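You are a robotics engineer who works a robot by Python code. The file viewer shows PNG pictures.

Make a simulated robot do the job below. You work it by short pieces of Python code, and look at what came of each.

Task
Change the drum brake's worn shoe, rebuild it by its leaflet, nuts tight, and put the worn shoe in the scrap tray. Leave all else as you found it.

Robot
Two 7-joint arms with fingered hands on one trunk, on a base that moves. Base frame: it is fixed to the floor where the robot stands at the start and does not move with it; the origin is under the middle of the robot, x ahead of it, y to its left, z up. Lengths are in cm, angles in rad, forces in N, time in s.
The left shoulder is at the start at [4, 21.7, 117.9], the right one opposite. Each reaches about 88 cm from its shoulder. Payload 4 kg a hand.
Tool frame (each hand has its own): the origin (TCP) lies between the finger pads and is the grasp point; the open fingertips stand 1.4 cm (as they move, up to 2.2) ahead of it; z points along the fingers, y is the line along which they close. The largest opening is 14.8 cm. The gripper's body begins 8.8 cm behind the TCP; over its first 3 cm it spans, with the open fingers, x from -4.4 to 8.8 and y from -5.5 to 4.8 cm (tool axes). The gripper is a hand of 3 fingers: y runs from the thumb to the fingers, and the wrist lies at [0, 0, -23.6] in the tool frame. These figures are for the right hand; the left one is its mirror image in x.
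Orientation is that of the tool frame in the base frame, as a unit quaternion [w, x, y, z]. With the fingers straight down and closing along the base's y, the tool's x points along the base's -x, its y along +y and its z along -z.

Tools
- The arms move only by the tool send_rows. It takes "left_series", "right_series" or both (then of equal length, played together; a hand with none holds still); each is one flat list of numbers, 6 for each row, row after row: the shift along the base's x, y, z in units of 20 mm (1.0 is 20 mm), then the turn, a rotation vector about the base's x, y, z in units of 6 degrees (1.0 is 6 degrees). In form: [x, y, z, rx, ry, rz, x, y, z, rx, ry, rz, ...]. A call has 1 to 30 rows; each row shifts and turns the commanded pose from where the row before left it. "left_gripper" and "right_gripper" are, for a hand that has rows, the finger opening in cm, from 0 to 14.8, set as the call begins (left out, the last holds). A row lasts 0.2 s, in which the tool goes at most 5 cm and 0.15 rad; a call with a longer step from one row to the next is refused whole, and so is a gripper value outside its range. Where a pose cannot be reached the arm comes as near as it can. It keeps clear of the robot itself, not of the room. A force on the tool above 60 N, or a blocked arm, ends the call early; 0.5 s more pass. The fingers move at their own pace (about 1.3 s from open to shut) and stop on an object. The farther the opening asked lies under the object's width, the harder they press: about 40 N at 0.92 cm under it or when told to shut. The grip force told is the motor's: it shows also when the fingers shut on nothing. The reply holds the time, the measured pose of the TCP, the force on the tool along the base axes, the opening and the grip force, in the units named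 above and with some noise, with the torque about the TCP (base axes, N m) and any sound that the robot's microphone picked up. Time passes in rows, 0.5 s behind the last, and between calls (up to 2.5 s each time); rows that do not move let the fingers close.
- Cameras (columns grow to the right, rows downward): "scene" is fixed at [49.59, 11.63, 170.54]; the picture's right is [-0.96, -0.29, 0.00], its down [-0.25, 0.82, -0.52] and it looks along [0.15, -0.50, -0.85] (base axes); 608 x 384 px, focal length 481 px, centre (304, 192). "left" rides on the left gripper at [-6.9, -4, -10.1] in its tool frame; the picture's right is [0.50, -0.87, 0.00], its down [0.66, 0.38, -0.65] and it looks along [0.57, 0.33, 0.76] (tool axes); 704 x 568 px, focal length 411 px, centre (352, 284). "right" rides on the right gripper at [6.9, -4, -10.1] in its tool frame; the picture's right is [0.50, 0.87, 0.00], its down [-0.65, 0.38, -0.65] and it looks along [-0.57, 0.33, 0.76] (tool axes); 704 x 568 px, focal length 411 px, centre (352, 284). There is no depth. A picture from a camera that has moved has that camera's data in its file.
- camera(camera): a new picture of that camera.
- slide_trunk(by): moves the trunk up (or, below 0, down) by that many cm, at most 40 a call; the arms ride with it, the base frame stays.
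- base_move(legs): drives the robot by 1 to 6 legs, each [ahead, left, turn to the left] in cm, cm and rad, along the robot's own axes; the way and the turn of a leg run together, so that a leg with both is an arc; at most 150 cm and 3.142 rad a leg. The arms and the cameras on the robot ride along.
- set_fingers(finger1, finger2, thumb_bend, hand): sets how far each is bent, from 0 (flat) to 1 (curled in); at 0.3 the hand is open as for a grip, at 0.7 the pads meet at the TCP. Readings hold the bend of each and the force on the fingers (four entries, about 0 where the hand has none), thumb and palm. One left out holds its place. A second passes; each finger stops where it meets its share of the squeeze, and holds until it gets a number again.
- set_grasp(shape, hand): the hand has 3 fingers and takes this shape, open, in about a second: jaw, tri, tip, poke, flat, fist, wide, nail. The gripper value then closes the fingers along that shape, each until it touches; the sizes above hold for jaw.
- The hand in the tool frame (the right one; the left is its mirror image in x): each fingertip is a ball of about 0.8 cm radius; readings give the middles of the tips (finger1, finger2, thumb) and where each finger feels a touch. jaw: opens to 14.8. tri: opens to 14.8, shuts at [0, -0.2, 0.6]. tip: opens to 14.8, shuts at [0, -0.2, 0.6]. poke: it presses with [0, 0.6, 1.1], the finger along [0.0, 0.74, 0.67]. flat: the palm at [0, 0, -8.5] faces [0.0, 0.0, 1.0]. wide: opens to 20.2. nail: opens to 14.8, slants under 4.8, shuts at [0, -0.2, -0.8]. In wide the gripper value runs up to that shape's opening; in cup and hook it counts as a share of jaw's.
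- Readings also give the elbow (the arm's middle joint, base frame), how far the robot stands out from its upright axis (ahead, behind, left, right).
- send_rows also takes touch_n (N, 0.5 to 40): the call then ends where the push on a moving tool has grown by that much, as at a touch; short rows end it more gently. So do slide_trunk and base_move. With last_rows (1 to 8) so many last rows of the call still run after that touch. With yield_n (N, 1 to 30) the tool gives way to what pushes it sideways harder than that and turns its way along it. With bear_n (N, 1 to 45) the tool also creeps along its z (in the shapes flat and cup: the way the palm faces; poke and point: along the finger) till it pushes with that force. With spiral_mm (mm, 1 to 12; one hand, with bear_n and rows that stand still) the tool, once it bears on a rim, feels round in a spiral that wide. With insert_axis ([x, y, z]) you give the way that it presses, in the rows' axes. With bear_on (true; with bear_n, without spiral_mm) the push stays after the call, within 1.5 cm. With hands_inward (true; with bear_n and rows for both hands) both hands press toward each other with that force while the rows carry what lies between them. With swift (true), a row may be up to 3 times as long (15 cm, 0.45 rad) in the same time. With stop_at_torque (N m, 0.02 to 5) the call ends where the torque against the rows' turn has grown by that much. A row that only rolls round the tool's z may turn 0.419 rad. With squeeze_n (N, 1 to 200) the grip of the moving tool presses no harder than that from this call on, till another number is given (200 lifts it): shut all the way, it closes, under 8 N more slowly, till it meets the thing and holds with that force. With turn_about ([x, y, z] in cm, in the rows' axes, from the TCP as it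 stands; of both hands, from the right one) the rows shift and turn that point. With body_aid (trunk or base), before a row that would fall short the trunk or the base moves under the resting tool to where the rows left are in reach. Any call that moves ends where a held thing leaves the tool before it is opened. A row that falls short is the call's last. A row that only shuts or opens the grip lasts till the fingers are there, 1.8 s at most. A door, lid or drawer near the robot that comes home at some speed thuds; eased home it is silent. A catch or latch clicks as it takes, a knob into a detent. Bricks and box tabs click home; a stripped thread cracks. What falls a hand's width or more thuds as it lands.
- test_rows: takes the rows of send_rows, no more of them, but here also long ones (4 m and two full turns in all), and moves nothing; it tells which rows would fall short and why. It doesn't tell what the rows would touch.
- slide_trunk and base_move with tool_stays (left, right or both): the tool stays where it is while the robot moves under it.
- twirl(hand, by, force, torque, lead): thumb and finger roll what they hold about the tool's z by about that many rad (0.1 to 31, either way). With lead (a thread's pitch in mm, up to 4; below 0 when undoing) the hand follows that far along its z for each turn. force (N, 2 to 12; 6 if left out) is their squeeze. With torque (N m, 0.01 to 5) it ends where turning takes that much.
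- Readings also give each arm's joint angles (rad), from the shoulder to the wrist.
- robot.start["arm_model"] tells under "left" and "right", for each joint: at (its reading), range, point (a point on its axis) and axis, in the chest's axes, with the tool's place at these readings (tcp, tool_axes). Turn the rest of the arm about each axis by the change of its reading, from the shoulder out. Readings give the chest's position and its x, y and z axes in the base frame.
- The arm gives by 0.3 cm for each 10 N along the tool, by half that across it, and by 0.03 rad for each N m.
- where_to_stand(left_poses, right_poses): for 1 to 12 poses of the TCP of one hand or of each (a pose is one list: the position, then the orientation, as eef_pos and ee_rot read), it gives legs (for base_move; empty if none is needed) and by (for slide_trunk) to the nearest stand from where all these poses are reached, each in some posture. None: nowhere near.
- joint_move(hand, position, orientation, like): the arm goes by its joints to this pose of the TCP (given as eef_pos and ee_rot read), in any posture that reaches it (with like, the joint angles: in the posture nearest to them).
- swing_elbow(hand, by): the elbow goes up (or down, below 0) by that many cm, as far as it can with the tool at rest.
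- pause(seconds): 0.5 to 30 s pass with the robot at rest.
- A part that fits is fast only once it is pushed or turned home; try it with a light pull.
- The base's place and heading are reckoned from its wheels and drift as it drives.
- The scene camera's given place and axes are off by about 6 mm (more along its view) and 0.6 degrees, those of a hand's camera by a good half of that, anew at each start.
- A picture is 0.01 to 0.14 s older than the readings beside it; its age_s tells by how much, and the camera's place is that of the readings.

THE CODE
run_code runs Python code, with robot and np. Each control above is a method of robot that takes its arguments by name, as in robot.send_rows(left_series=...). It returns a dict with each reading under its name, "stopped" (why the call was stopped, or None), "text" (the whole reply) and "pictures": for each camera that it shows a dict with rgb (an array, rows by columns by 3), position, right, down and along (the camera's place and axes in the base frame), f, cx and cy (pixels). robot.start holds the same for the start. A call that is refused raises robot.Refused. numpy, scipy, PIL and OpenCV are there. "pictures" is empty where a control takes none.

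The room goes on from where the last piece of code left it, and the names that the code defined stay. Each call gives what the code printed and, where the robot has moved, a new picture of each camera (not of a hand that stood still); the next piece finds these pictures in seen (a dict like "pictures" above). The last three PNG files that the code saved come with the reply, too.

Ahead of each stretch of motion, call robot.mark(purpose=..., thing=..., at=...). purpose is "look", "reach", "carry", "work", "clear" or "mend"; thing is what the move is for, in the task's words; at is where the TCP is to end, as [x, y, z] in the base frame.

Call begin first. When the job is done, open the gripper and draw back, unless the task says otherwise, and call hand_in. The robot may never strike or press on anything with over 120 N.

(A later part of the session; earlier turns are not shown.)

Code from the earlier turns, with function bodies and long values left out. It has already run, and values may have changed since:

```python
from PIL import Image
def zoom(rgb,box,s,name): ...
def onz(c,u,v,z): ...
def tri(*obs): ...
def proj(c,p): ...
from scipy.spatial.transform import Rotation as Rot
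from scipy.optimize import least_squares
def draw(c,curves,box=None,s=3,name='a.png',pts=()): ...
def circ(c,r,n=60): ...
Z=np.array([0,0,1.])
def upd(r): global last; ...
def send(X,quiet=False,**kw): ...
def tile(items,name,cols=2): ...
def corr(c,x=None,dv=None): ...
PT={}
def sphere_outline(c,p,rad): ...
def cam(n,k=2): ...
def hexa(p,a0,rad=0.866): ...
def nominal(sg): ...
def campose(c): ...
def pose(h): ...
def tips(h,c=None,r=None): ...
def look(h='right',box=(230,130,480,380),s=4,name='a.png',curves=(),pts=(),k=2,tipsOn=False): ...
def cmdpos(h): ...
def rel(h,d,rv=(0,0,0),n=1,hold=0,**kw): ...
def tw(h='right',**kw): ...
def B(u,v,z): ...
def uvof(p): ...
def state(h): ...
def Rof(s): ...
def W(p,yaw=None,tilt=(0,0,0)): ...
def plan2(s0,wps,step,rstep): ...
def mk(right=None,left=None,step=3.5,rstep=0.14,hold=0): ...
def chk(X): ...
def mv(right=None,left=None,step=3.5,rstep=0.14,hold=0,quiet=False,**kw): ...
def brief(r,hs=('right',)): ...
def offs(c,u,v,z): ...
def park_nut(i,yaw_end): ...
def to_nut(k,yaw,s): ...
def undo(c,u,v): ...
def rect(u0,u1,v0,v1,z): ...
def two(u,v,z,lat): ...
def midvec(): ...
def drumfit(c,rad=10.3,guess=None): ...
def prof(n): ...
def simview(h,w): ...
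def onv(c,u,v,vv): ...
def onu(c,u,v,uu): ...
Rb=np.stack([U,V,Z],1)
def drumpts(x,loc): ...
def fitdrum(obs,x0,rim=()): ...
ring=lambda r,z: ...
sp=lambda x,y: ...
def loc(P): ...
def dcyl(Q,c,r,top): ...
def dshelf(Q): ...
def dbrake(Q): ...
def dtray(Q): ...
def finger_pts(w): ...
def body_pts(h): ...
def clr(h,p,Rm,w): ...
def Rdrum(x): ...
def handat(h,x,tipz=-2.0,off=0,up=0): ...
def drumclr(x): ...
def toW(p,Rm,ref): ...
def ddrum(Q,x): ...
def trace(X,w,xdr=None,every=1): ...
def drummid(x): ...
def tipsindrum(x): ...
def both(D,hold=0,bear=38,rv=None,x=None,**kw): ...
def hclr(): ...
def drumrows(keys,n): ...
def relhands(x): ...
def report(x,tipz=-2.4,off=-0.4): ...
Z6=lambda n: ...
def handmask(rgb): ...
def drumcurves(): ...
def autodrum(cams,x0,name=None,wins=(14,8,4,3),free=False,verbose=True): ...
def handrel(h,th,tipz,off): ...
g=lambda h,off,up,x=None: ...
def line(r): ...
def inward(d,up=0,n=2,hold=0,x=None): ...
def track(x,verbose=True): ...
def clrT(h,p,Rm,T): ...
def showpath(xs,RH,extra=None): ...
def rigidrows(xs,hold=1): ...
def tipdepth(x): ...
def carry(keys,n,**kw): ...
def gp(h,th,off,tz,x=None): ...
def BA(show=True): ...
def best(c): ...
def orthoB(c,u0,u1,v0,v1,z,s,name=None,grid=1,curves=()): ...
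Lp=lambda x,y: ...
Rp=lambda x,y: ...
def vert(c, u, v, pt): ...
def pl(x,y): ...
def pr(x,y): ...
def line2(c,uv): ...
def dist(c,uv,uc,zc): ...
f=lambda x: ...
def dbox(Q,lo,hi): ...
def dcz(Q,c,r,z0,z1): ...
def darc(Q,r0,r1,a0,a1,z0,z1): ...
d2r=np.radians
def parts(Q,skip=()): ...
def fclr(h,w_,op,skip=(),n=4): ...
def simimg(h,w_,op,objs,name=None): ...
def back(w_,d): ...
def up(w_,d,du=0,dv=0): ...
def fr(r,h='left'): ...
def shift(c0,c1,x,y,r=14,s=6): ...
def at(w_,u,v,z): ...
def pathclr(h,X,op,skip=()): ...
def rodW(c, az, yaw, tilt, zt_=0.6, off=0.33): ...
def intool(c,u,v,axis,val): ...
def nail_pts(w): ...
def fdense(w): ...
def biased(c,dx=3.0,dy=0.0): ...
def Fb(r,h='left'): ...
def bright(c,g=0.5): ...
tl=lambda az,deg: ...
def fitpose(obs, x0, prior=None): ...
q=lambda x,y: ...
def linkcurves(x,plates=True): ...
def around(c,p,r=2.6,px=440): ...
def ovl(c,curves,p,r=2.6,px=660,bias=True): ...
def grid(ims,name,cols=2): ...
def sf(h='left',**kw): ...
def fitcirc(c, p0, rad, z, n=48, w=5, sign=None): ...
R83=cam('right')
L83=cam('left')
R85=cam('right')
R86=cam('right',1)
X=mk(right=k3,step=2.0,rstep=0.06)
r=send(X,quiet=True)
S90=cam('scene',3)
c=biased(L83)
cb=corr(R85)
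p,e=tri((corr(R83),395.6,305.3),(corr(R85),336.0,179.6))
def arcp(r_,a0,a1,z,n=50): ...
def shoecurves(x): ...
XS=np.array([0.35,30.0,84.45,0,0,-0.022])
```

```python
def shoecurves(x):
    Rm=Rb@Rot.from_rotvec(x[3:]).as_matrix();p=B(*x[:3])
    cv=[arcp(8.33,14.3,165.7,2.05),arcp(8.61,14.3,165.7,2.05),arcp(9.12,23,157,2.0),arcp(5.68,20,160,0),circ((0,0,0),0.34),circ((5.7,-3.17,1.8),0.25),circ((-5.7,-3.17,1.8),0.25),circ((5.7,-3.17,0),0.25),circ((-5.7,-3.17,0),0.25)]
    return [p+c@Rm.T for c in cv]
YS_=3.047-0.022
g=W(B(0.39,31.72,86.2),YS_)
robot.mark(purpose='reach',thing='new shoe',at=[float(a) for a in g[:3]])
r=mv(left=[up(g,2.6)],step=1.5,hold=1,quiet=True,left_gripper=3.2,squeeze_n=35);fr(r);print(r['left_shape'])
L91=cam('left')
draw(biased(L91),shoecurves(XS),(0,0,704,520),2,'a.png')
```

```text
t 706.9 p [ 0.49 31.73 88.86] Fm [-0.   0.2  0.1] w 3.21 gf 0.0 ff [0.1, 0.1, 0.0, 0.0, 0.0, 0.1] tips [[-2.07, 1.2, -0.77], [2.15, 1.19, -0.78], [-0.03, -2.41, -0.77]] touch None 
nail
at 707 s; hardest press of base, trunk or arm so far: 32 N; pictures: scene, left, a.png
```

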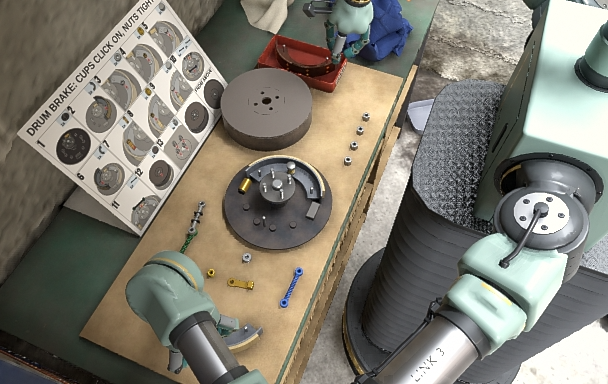

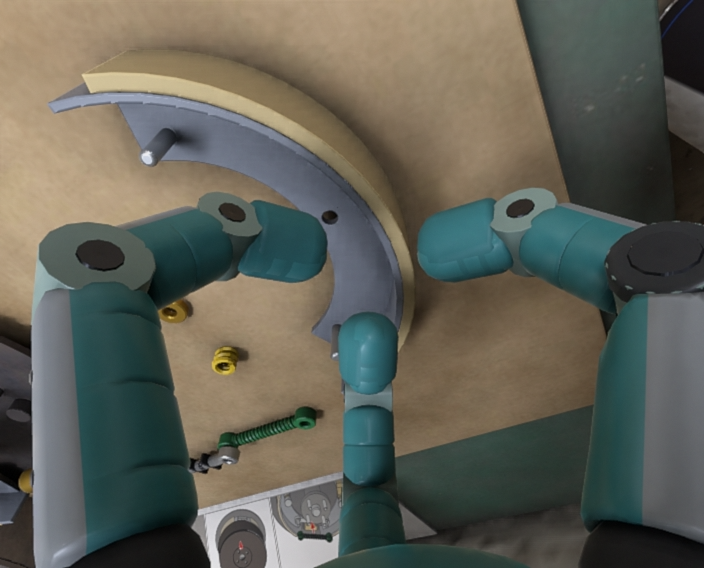

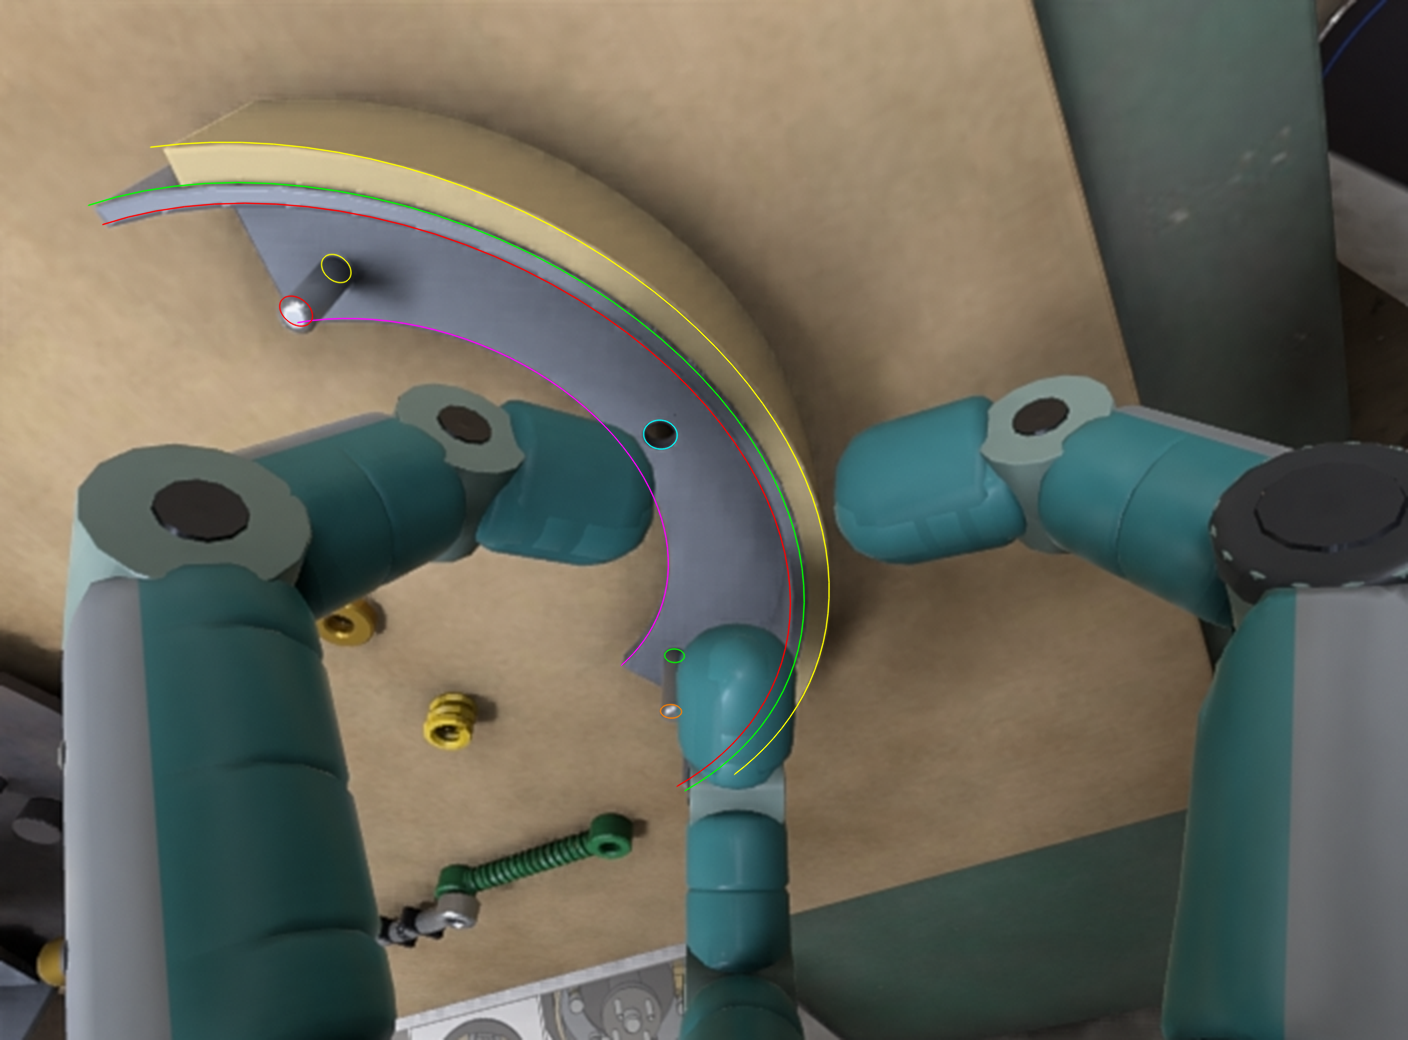

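```python
r=upd(robot.set_grasp(shape='tip',hand='left'));fr(r)
r=mv(left=[at(g,0.36,31.72,87.9)],step=0.3,hold=1,quiet=True,left_gripper=3.2);fr(r)
r=mv(left=[at(g,0.36,31.8,86.2)],step=0.6,hold=1,quiet=True,touch_n=4);fr(r)
L92=cam('left')
draw(biased(L92),shoecurves(XS),(0,0,704,520),2,'a.png')
```

```text
t 707.8 p [ 0.49 31.74 88.87] Fm [0.1 0.1 0. ] w 14.22 gf 0.1 ff [0.0, 0.0, 0.0, 0.1, 0.0, 0.0] tips [[-7.06, 4.03, 0.58], [6.99, 4.02, 0.49], [0.02, -7.99, 0.63]] touch None 
t 709.5 p [ 0.32 31.67 87.87] Fm [-0.8  0.6 -0.2] w 5.87 gf 0.1 ff [0.1, 0.0, 0.0, 0.0, 0.0, 0.0] tips [[-2.61, 1.58, 0.64], [2.84, 1.61, 0.61], [0.03, -4.35, 0.67]] touch None 
t 711.0 p [ 0.41 31.86 86.2 ] Fm [ 0.4 -0.1  1.2] w 3.18 gf 0.1 ff [0.2, 0.0, 0.1, 0.1, 0.0, 0.0] tips [[-2.12, 1.17, 0.58], [2.12, 1.21, 0.58], [-0.06, -2.39, 0.6]] touch None
at 711 s; hardest press of base, trunk or arm so far: 32 N; pictures: scene, left, a.png
```

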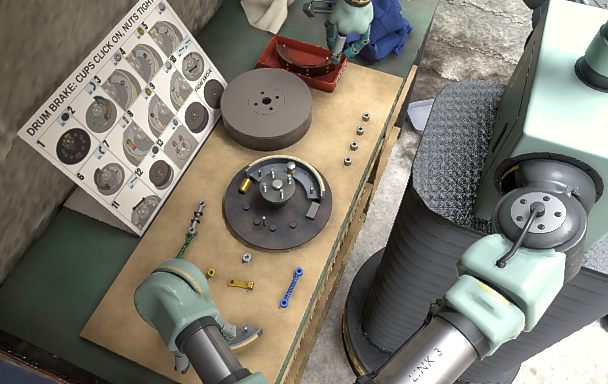

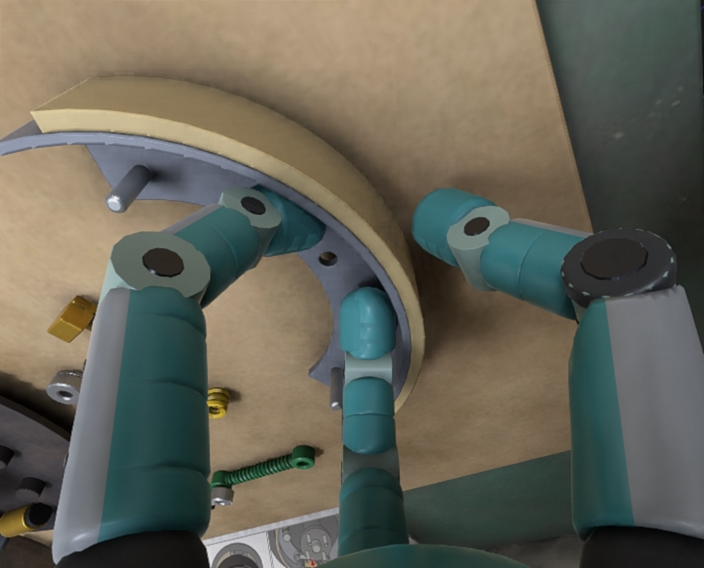

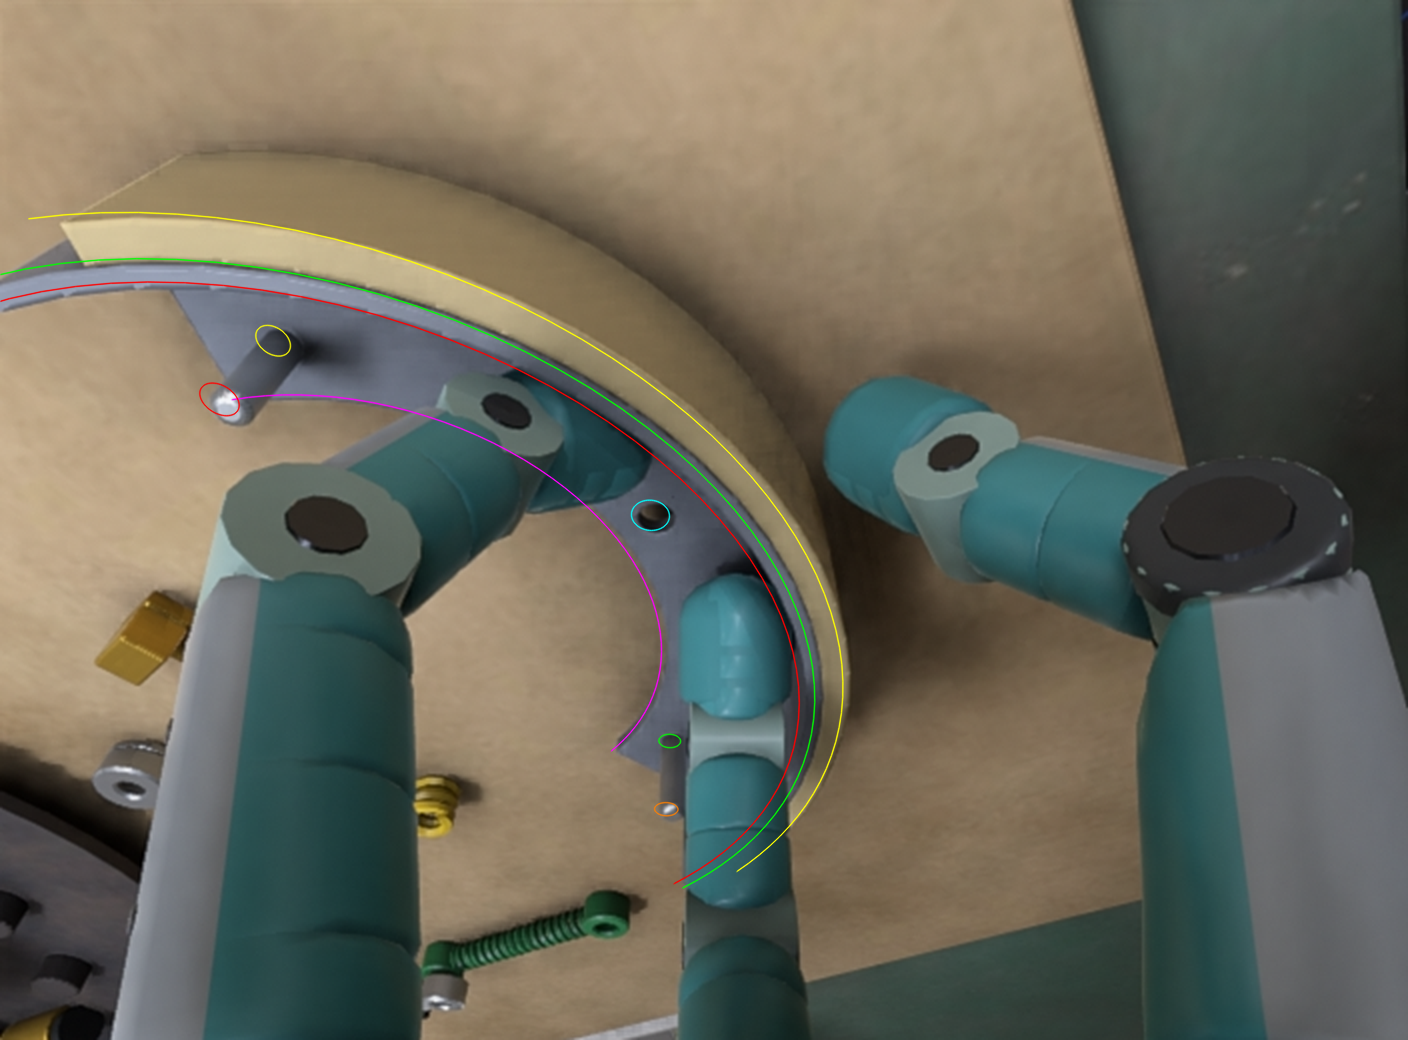

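```python
r=rel('left',Z*0,n=4,quiet=True,left_gripper=0,squeeze_n=35);fr(r)
L93=cam('left')
```

```text
t 713.2 p [ 0.45 31.89 86.12] Fm [ 0.1 -0.4  0. ] w 0.87 gf 35.1 ff [0.0, 0.0, 0.0, 0.1, 33.4, 0.1] tips [[-0.48, 0.43, 0.47], [0.37, 0.3, 0.4], [0.0, -1.45, 0.5]] touch [None, None, [-0.01, -1.05, 0.55]]
at 713 s; hardest press of base, trunk or arm so far: 32 N; pictures: scene, left
```

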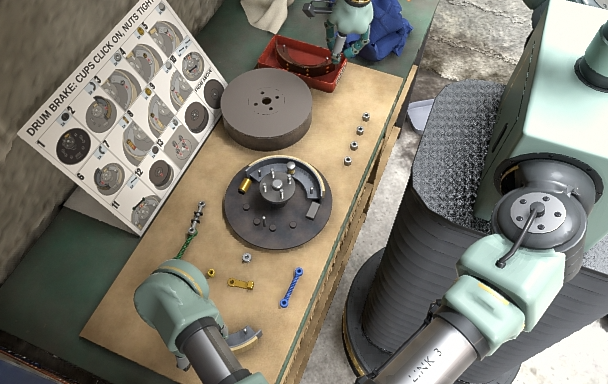

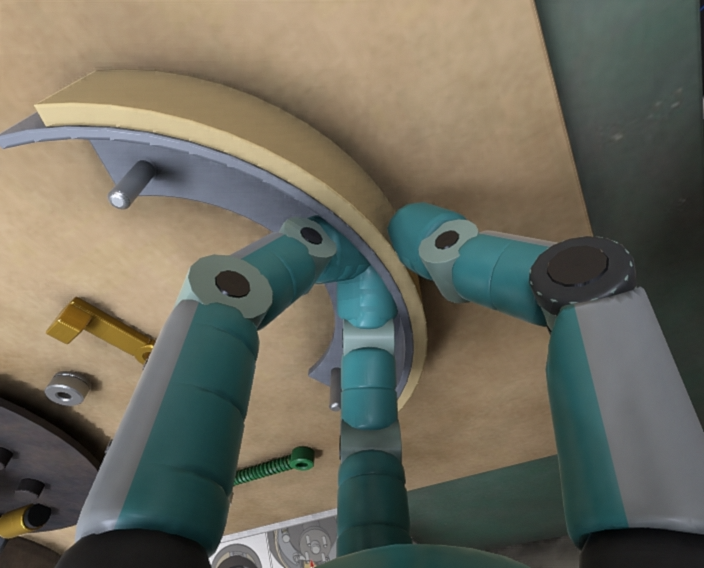

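```python
s=state('left')
robot.mark(purpose='carry',thing='new shoe',at=[float(a) for a in B(0.2,8.35,87.7)])
r=mv(left=[up(s,1.5)],step=0.6,quiet=True);fr(r)
L94=cam('left',1)
r=mv(left=[W(B(0.35,29.5,90.3),YS_),W(B(0.3,19.5,91.4),YS_)],step=2.2,hold=1,quiet=True);fr(r);print(r['left_wrist_torque'])
L95=cam('left',3)
tile([(bright(L92,0.8),(0,40,470,480),1.6),(bright(L95,0.8),(0,40,470,480),1.6)],'a.png')
tile([(bright(globals()['L%d'%i],0.8),(230,150,470,390),2) for i in range(75,81)],'b.png',cols=3)
for i in range(72,81): print(i,uvof(campose(globals()['L%d'%i])[0]).round(2))
```

```text
t 714.4 p [ 0.45 31.92 87.64] Fm [ 0.4  0.4 -2.6] w 0.87 gf 34.9 ff [0.0, 0.0, 0.1, 0.0, 33.1, 0.0] tips [[-0.48, 0.43, 0.47], [0.37, 0.3, 0.4], [0.0, -1.45, 0.5]] touch [None, None, [0.08, -1.0, 0.48]] 
t 716.8 p [ 0.24 19.63 91.4 ] Fm [-0.5 -0.1 -2.8] w 0.86 gf 35.3 ff [0.1, 0.0, 0.1, 0.0, 33.0, 0.1] tips [[-0.48, 0.43, 0.47], [0.37, 0.3, 0.4], [0.0, -1.45, 0.5]] touch [None, None, [0.02, -1.02, 0.57]] 
[0.07, -0.03, 0.02]
72 [ 0.2   6.74 88.34]
73 [ 0.17  6.34 89.07]
74 [ 0.2   7.   89.87]
75 [ 0.35  7.01 87.97]
76 [ 5.45 18.69 84.88]
77 [-3.77  6.04 89.84]
78 [-3.47  6.03 87.77]
79 [-3.39  6.1  87.86]
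80 [-2.39 18.8  85.19]
at 717 s; hardest press of base, trunk or arm so far: 32 N; pictures: scene, left, a.png, b.png
```

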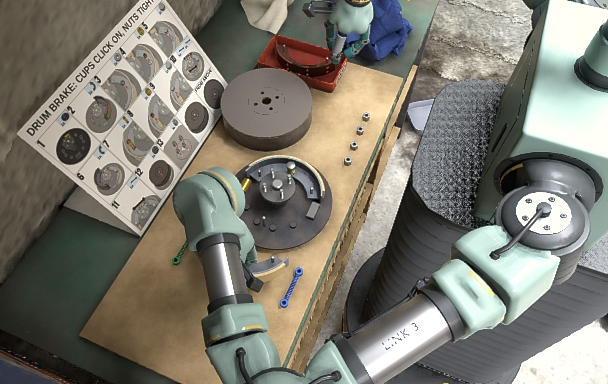

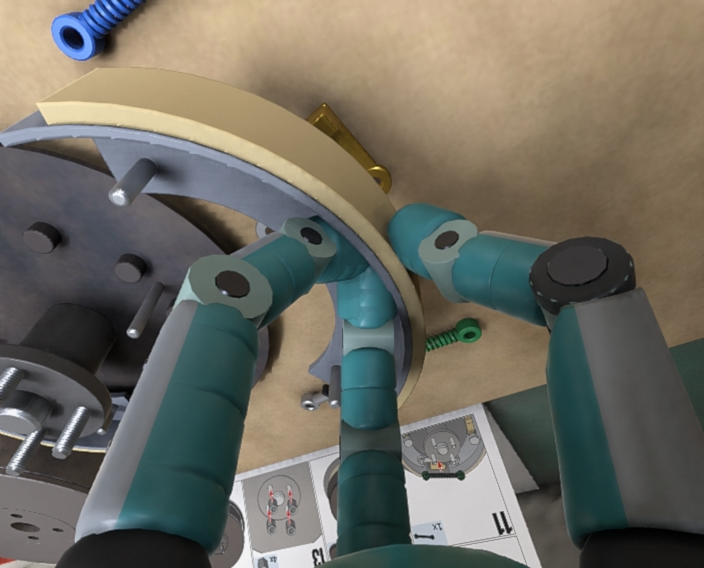

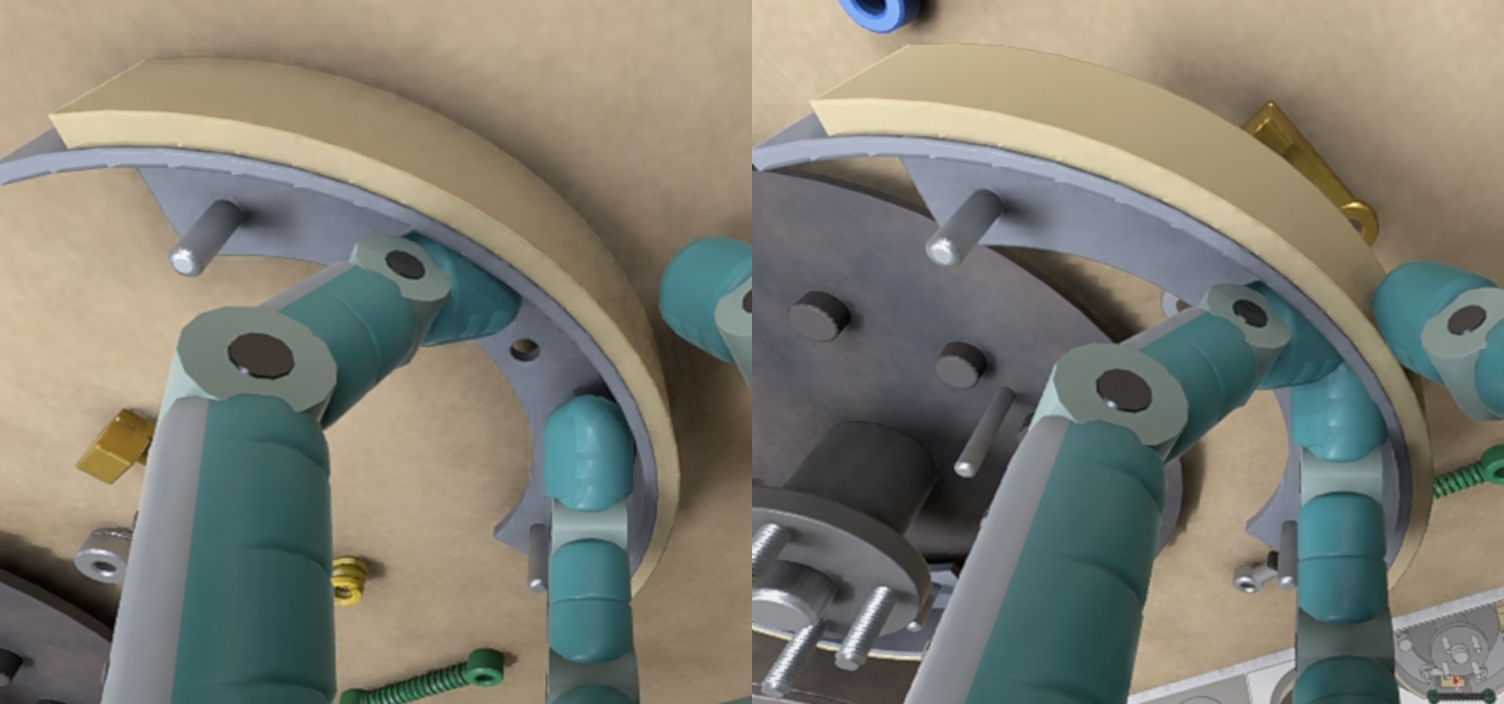

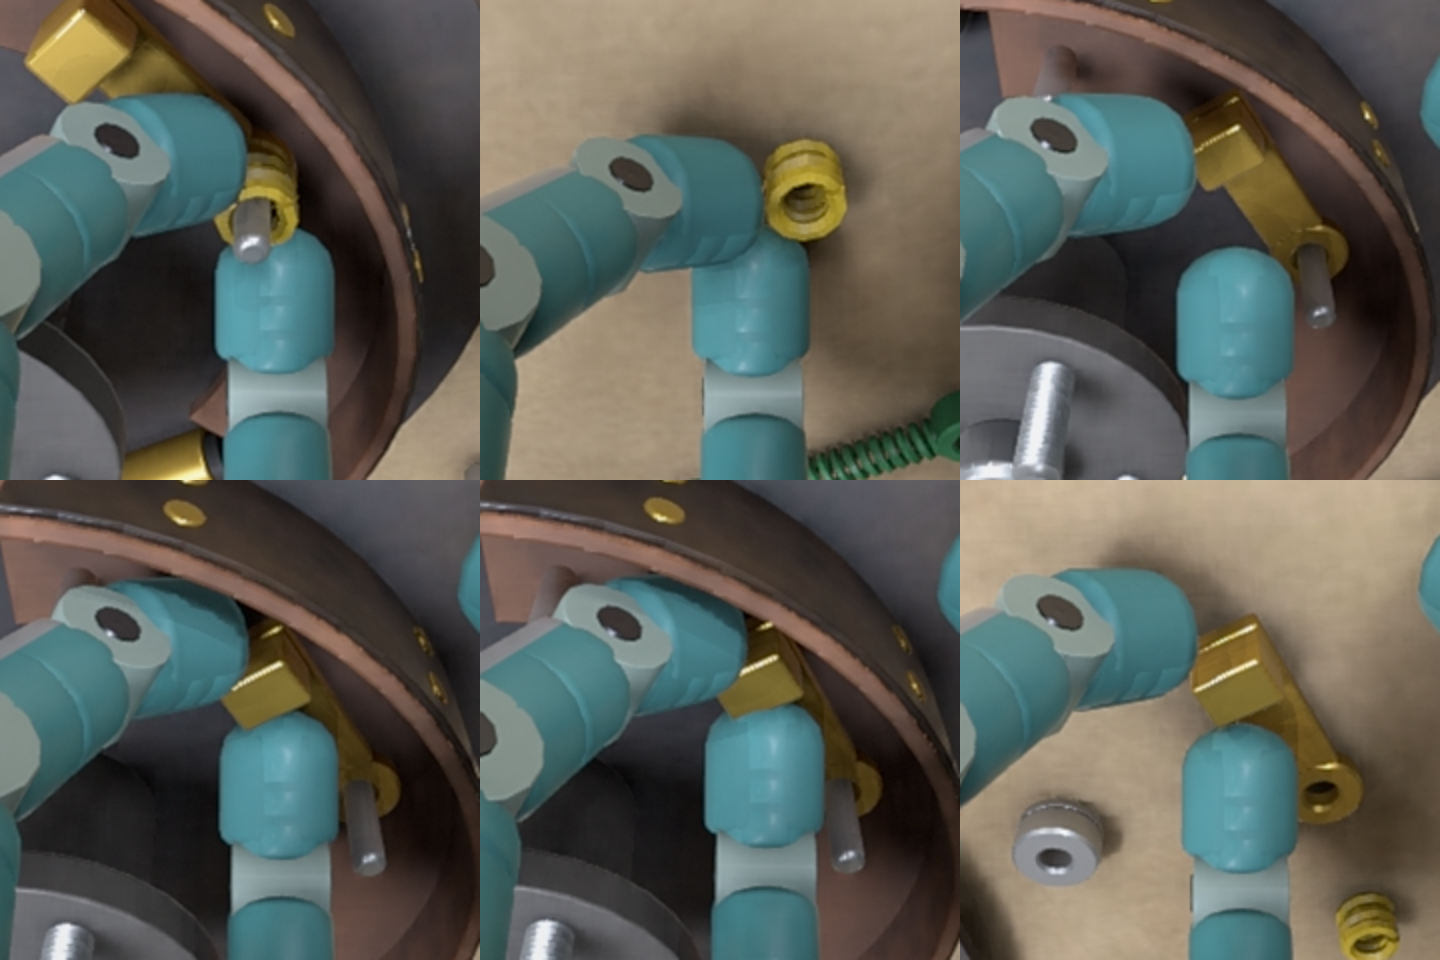

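```python
from PIL import ImageDraw
def crops(items,name,cols=5,h=14,s=10,g=0.8):
    ims=[]
    for lab,c,(x,y) in items:
        x,y=int(round(x)),int(round(y))
        im=Image.fromarray(np.asarray(bright(c,g)['rgb']).astype(np.uint8)).crop((x-h,y-h,x+h,y+h)).resize((2*h*s,2*h*s),Image.BICUBIC);d=ImageDraw.Draw(im)
        for k in range(-10,11,5):
            for m in range(-10,11,5):
                cx,cy=(h+k)*s,(h+m)*s;r_=2 if k==m==0 else 1;d.ellipse((cx-r_,cy-r_,cx+r_,cy+r_),fill=(255,0,0) if k==m==0 else (0,255,0))
        d.text((3,3),'%s (%d,%d)'%(lab,x,y),fill=(255,255,0));d.rectangle((0,0,2*h*s-1,2*h*s-1),outline=(0,0,0));ims.append(np.array(im))
    grid(ims,name,cols)
FM={'pinN':(-5.7,-3.17,1.8),'linT':(-9.12*np.cos(d2r(24)),9.12*np.sin(d2r(24))-6.5,2.0),'linB':(-9.12*np.cos(d2r(24)),9.12*np.sin(d2r(24))-6.5,-1.15),'pinF':(5.7,-3.17,1.8),'webF':(5.68*np.cos(d2r(20)),5.68*np.sin(d2r(20))-6.5,0)}
def shoept(x,m): return B(*x[:3])+Rb@Rot.from_rotvec(x[3:]).as_matrix()@np.array(m)
it=[]
for nm in ('L83','L91','L92'):
    c=globals()[nm];it+=[(nm+k,c,proj(biased(c),shoept(XS,m))) for k,m in FM.items()]
it+=[('L95pinN',L95,(120,197)),('linT',L95,(37,103)),('linB',L95,(96,69)),('pinF',L95,(335,403)),('webF',L95,(309,370))]
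crops(it,'a.png')
it=[(nm+'hole',globals()[nm],proj(biased(globals()[nm]),B(*XS[:3]))) for nm in ('L83','L91','L92')]
it+=[(nm+'pin',globals()[nm],proj(biased(globals()[nm]),B(0.18,6.5,88.25))) for nm in ('L73','L74','L75','L77','L78','L79','L95')]
crops(it,'b.png')
```

```text
at 717 s; hardest press of base, trunk or arm so far: 32 N; pictures: a.png, b.png
```

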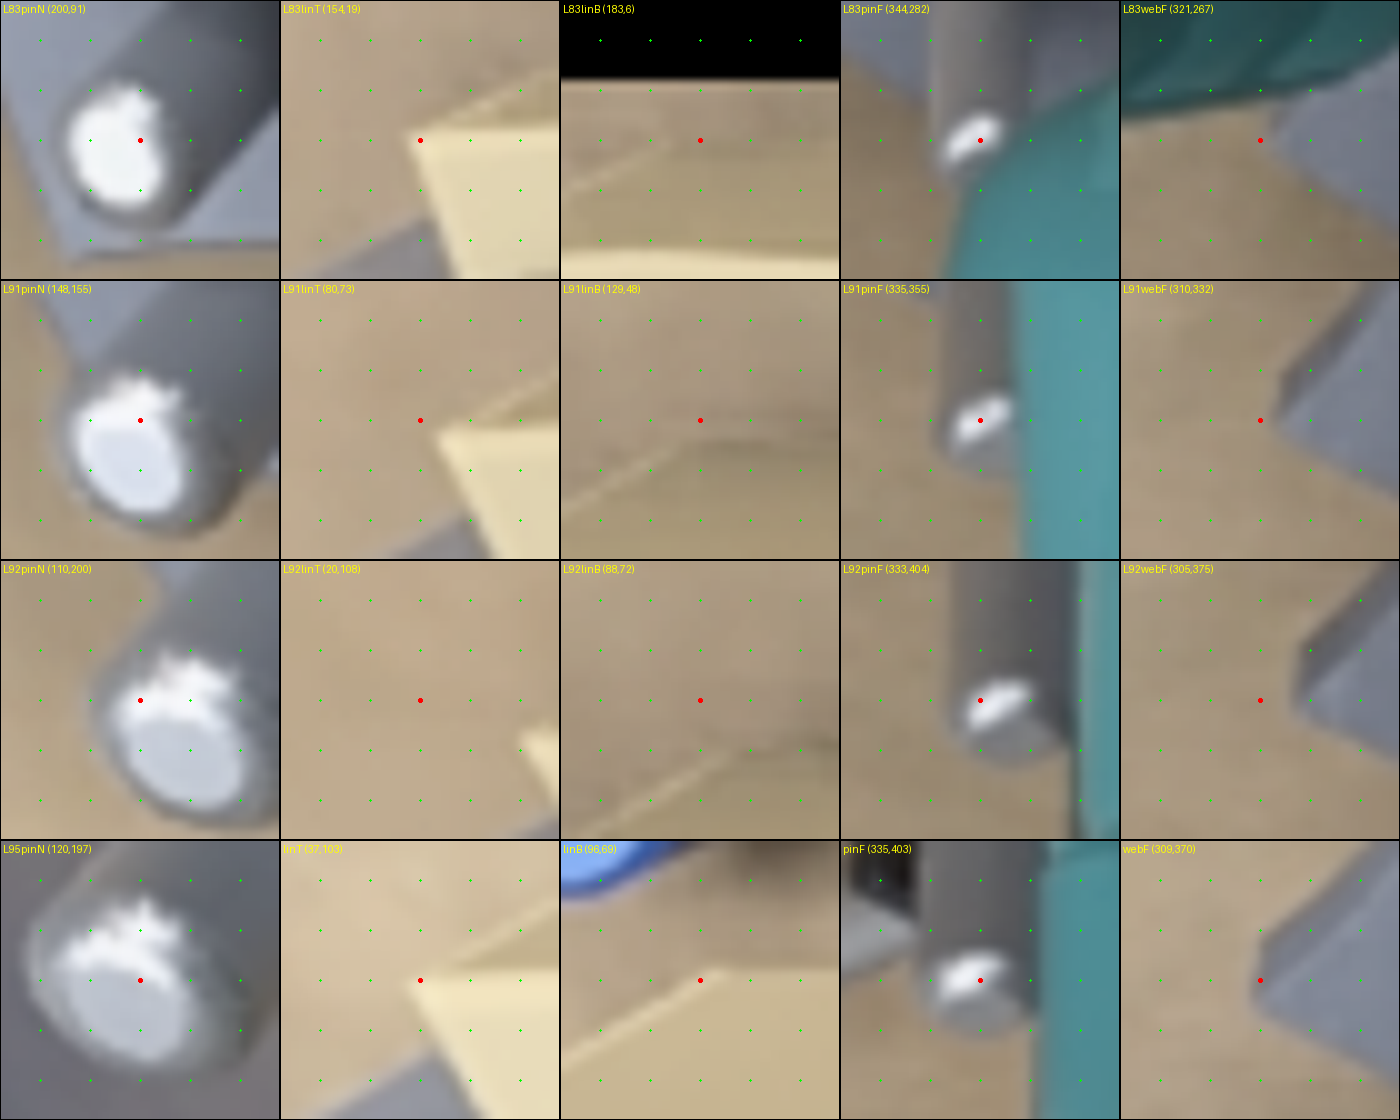

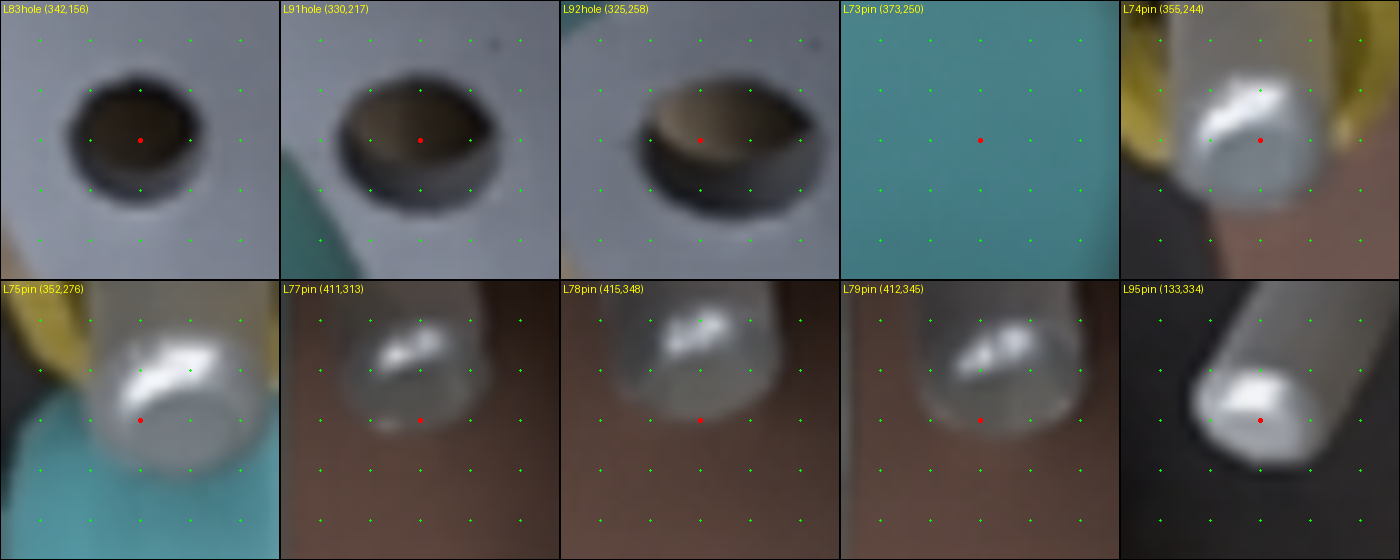

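```python
FO={'L83':dict(pinN=(197.3,93.3),linT=(152.3,18.0),linB=(180.2,6.3),pinF=(343.2,281.8),webF=(321.8,267),hole=(341.6,156.0)),
'L91':dict(pinN=(147.0,160.0),linT=(81.3,74.1),linB=(127.8,50.2),pinF=(335.3,354.8),webF=(311.3,332.2),hole=(329.8,217.4)),
'L92':dict(pinN=(114.3,206.2),linT=(29.7,111.5),linB=(91.8,77.2),pinF=(334.7,404.3),webF=(308.2,376.1),hole=(328.3,258.9))}
F95=dict(pinN=(118.7,200.2),linT=(35.2,103.4),linB=(97.2,68.1),pinF=(334.1,402.6),webF=(308.1,372.3))
ks=list(FO['L83']);cs={n:biased(globals()[n]) for n in FO}
def fba(y):
    P=y[:18].reshape(6,3);e=[]
    for j,n in enumerate(FO):
        d=y[18+6*j:24+6*j];c=dict(cs[n]);Rr=Rot.from_rotvec(d[3:]).as_matrix()
        c.update(position=c['position']+d[:3],right=Rr@c['right'],down=Rr@c['down'],along=Rr@c['along'])
        for i,k in enumerate(ks): e+=list((proj(c,B(*P[i]))-FO[n][k])/0.35)
        e+=list(d[:3]/0.04)+list(d[3:]/0.003)
    e+=[(P[2,2]-83.3)/0.06,(P[4,2]-P[5,2])/0.03,(P[0,2]-P[3,2]-0.05)/0.05]
    return np.array(e)
y0=np.r_[np.array([uvof(shoept(XS,FM.get(k,(0,0,0)))) for k in ks]).ravel(),np.zeros(18)]
so=least_squares(fba,y0);PF=so.x[:18].reshape(6,3);print(dict(zip(ks,PF.round(2).tolist())));print(so.x[18:].reshape(3,6).round(3),np.abs(so.fun).max())
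ang=np.arctan2(PF[3,1]-PF[0,1],PF[3,0]-PF[0,0]);print('shoe yaw',ang)
Rs=Rot.from_rotvec([0,0,ang]).as_matrix();FM={k:(PF[i]-PF[5])@Rs for i,k in enumerate(ks)};print({k:v.round(2).tolist() for k,v in FM.items()})
def shoefit(c,F,x0):
    x,e=fitpose([(biased(c),FM[k],F[k]) for k in F],x0);p,Rm=campose(c)
    print('hole',x[:3].round(2),'deg',np.degrees(x[3:]).round(1),'res',e,'hole-TCP',(x[:3]-uvof(p)).round(2));return x
x92=shoefit(L92,{k:v for k,v in FO['L92'].items()},XS)
x95=shoefit(L95,F95,[0.2,17.7,89.7,0,0,0])
PO={'L74':(354.3,246.8),'L75':(356.3,277.2),'L77':(410.8,311.0),'L78':(415.2,344.8),'L79':(414,343.2),'L95':(132.5,335.2)}
p,e=tri(*[(biased(globals()[n]),*uv) for n,uv in PO.items()]);print('pin',uvof(p).round(2),e.round(2))
for n,uv in PO.items(): print(n,uvof(onz(biased(globals()[n]),*uv,88.25)).round(2))
print(uvof(state('left')[:3]).round(2))
```

```text
{'pinN': [-5.29, 26.8, 86.21], 'linT': [-8.0, 27.26, 86.23], 'linB': [-7.98, 27.29, 83.28], 'pinF': [6.13, 26.63, 86.13], 'webF': [5.84, 25.23, 84.26], 'hole': [0.51, 29.93, 84.26]}
[[ 0.07 -0.02 -0.03  0.   -0.   -0.  ]
 [ 0.01  0.03  0.02 -0.   -0.   -0.  ]
 [-0.07 -0.01  0.02 -0.    0.    0.  ]] 1.8856706502734009
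shoe yaw -0.0148770444740526
{'pinN': [-5.76, -3.21, 1.96], 'linT': [-8.47, -2.79, 1.97], 'linB': [-8.45, -2.76, -0.98], 'pinF': [5.67, -3.21, 1.87], 'webF': [5.4, -4.62, 0.01], 'hole': [0.0, 0.0, 0.0]}
hole [ 0.6  29.95 84.23] deg [-0.2  0.1 -1.1] res [ 0.  -0.   0.  -0.1 -0.1  0.   0.2  0.1 -0.  -0.2 -0.1  0.1] hole-TCP [ 0.2  -1.81 -1.9 ]
hole [ 0.39 17.89 89.57] deg [ 0.6  0.9 -1.9] res [-0.1  0.4 -0.2 -0.3  0.4  0.1  0.1 -0.5 -0.2  0.3] hole-TCP [ 0.2  -1.65 -1.87]
pin [ 0.2   6.51 88.22] [0.12 0.11 0.06 0.09 0.08 0.08]
L74 [ 0.27  6.4  88.25]
L75 [ 0.28  6.59 88.25]
L77 [ 0.09  6.51 88.25]
L78 [ 0.03  6.56 88.25]
L79 [ 0.1   6.59 88.25]
L95 [ 0.22  6.42 88.25]
[ 0.38 19.5  91.39]
at 717 s; hardest press of base, trunk or arm so far: 32 N; pictures: scene
```

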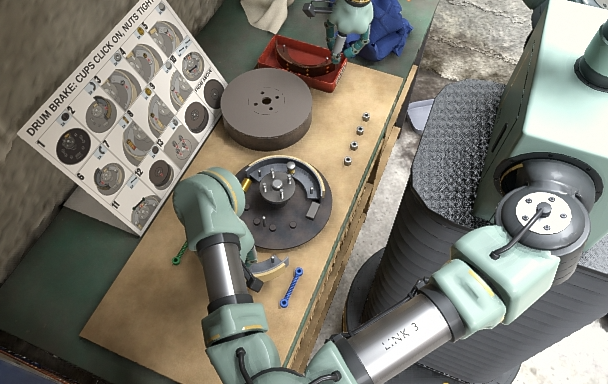

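```python
YS2=YS_+0.007
r=mv(left=[W(B(0.08,10.5,91.3),YS2),W(B(0.06,8.13,91.0),YS2)],step=1.8,hold=2,quiet=True);fr(r)
L96=cam('left',4);print([uvof(campose(cam('left',1))[0]).round(2) for i in range(4)])
print({k:shift(L95,L96,int(v[0]),int(v[1]),r=8,s=4) for k,v in F95.items()})
p,Rm=campose(L96);p5,R5=campose(L95)
def carried(x,c0,c1):
    p0,R0=campose(c0);p1,R1=campose(c1);D=R1@R0.T
    return np.r_[uvof(p1+D@(B(*x[:3])-p0)),Rot.from_matrix(Rb.T@D@Rb@Rot.from_rotvec(x[3:]).as_matrix()).as_rotvec()]
x96=carried(x95,L95,L96);print(x96[:3].round(2),np.degrees(x96[3:]).round(1))
cv=[circ(B(0.02,-0.05,89.8),3.6),circ(B(0.03,-0.04,91),1.1)]+[circ(PT[k],0.3) for k in ('sFL','sFR','sNL','sNR','pFR','pNR')]+[circ(B(0.2,6.5,88.25),0.25),circ(B(*x96[:3]),0.34)]
draw(biased(bright(L96,0.75)),cv,(0,40,470,520),2.8,'a.png')
```

```text
t 719.0 p [ 0.06  8.14 90.97] Fm [-0.4 -0.1 -2.3] w 0.86 gf 35.1 ff [0.0, 0.1, 0.0, 0.0, 33.1, 0.1] tips [[-0.48, 0.43, 0.47], [0.37, 0.3, 0.4], [0.0, -1.45, 0.5]] touch [None, None, [0.02, -0.98, 0.5]] 
[array([ 0.01,  8.02, 90.96]), array([ 0.01,  8.02, 90.96]), array([ 0.01,  8.02, 90.96]), array([ 0.01,  8.02, 90.96])]
{'pinN': (np.float64(0.5), np.float64(-0.25), 0.969), 'linT': (np.float64(-0.75), np.float64(-1.0), 0.844), 'linB': (np.float64(0.75), np.float64(-0.5), 0.911), 'pinF': (np.float64(0.0), np.float64(-0.25), 0.874), 'webF': (np.float64(-4.0), np.float64(-4.0), -0.024)}
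[ 0.22  6.38 89.08] [ 0.9  0.4 -1.9]
at 719 s; hardest press of base, trunk or arm so far: 32 N; pictures: scene, left, a.png
```

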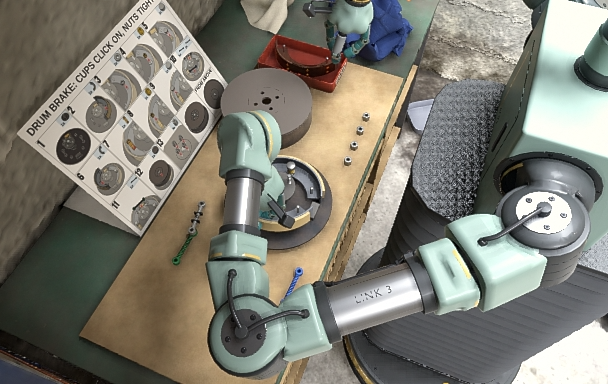

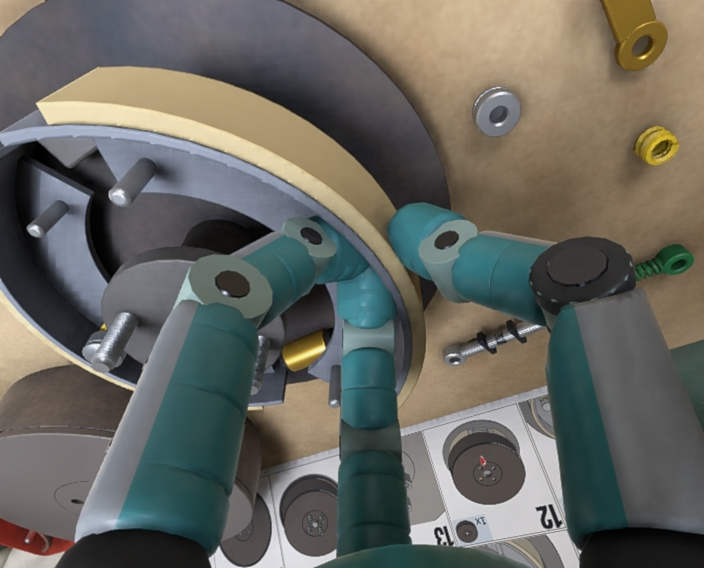

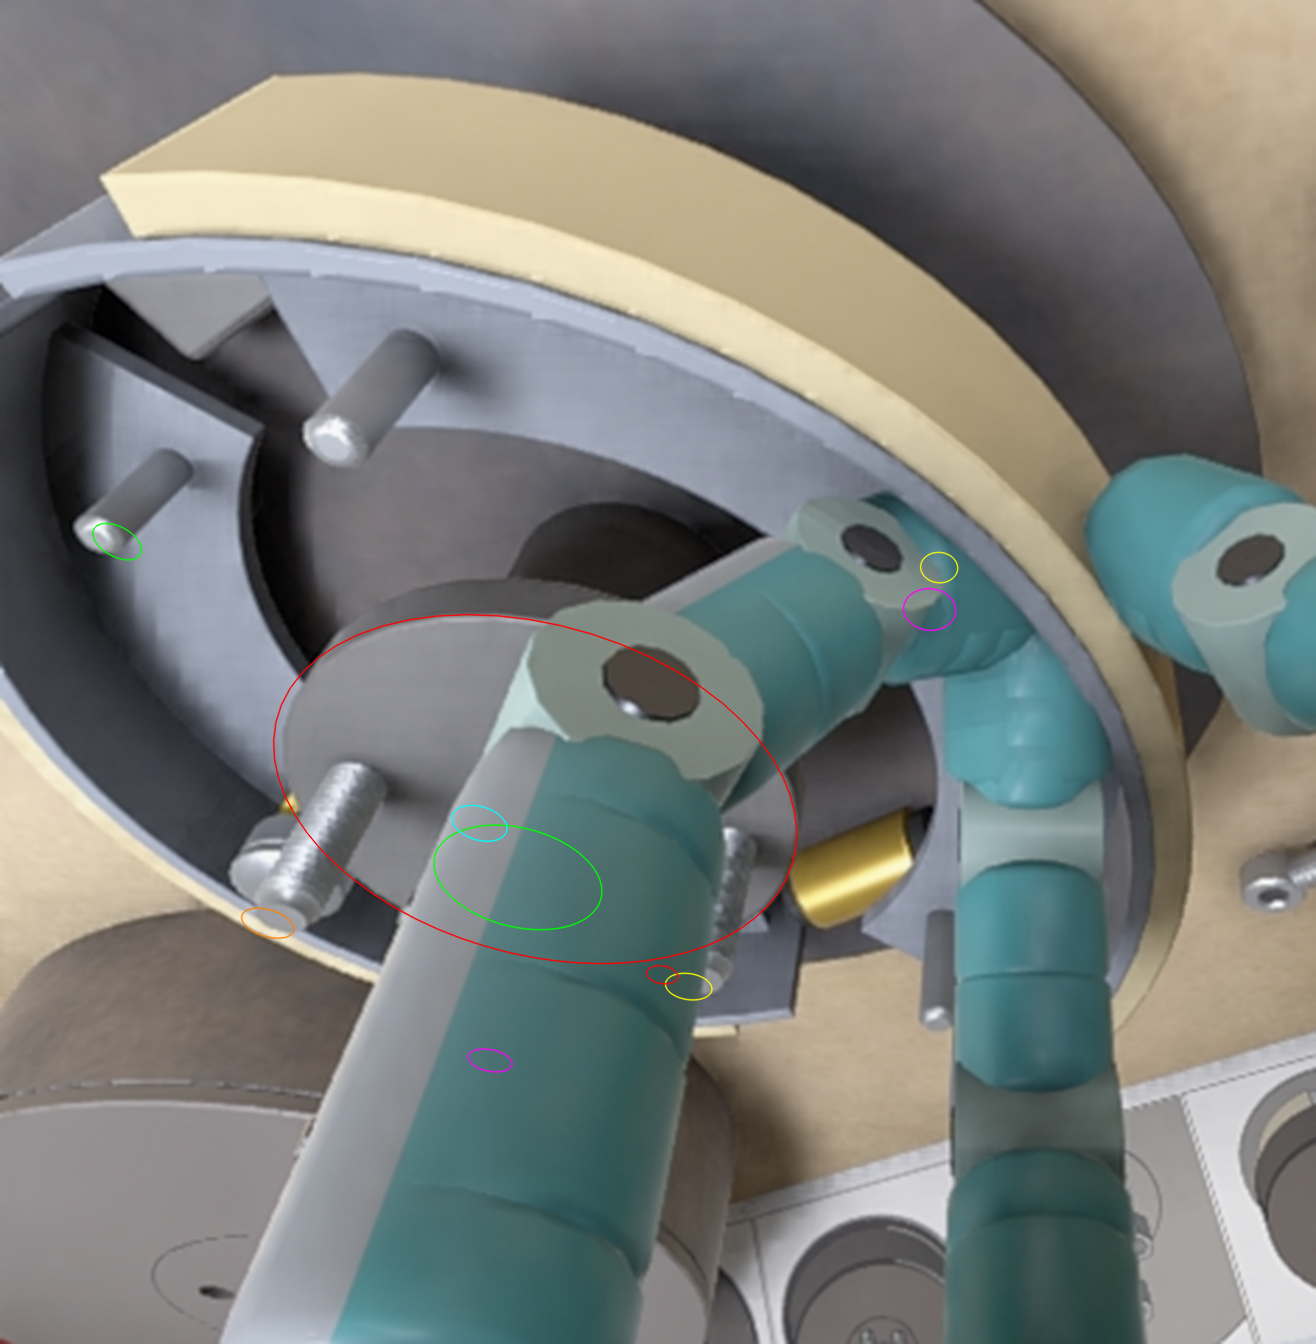

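```python
it=[]
for nm in ('L74','L75','L77','L78','L95','L96'):
    c=globals()[nm]
    it+=[(nm+k,c,np.clip(proj(biased(c),PT[k]),14,[690,554])) for k in ('sNL','sFL','sNR','hub','pNR')]
crops(it,'a.png',h=16,s=8)
```

```text
at 719 s; hardest press of base, trunk or arm so far: 32 N; pictures: a.png
```

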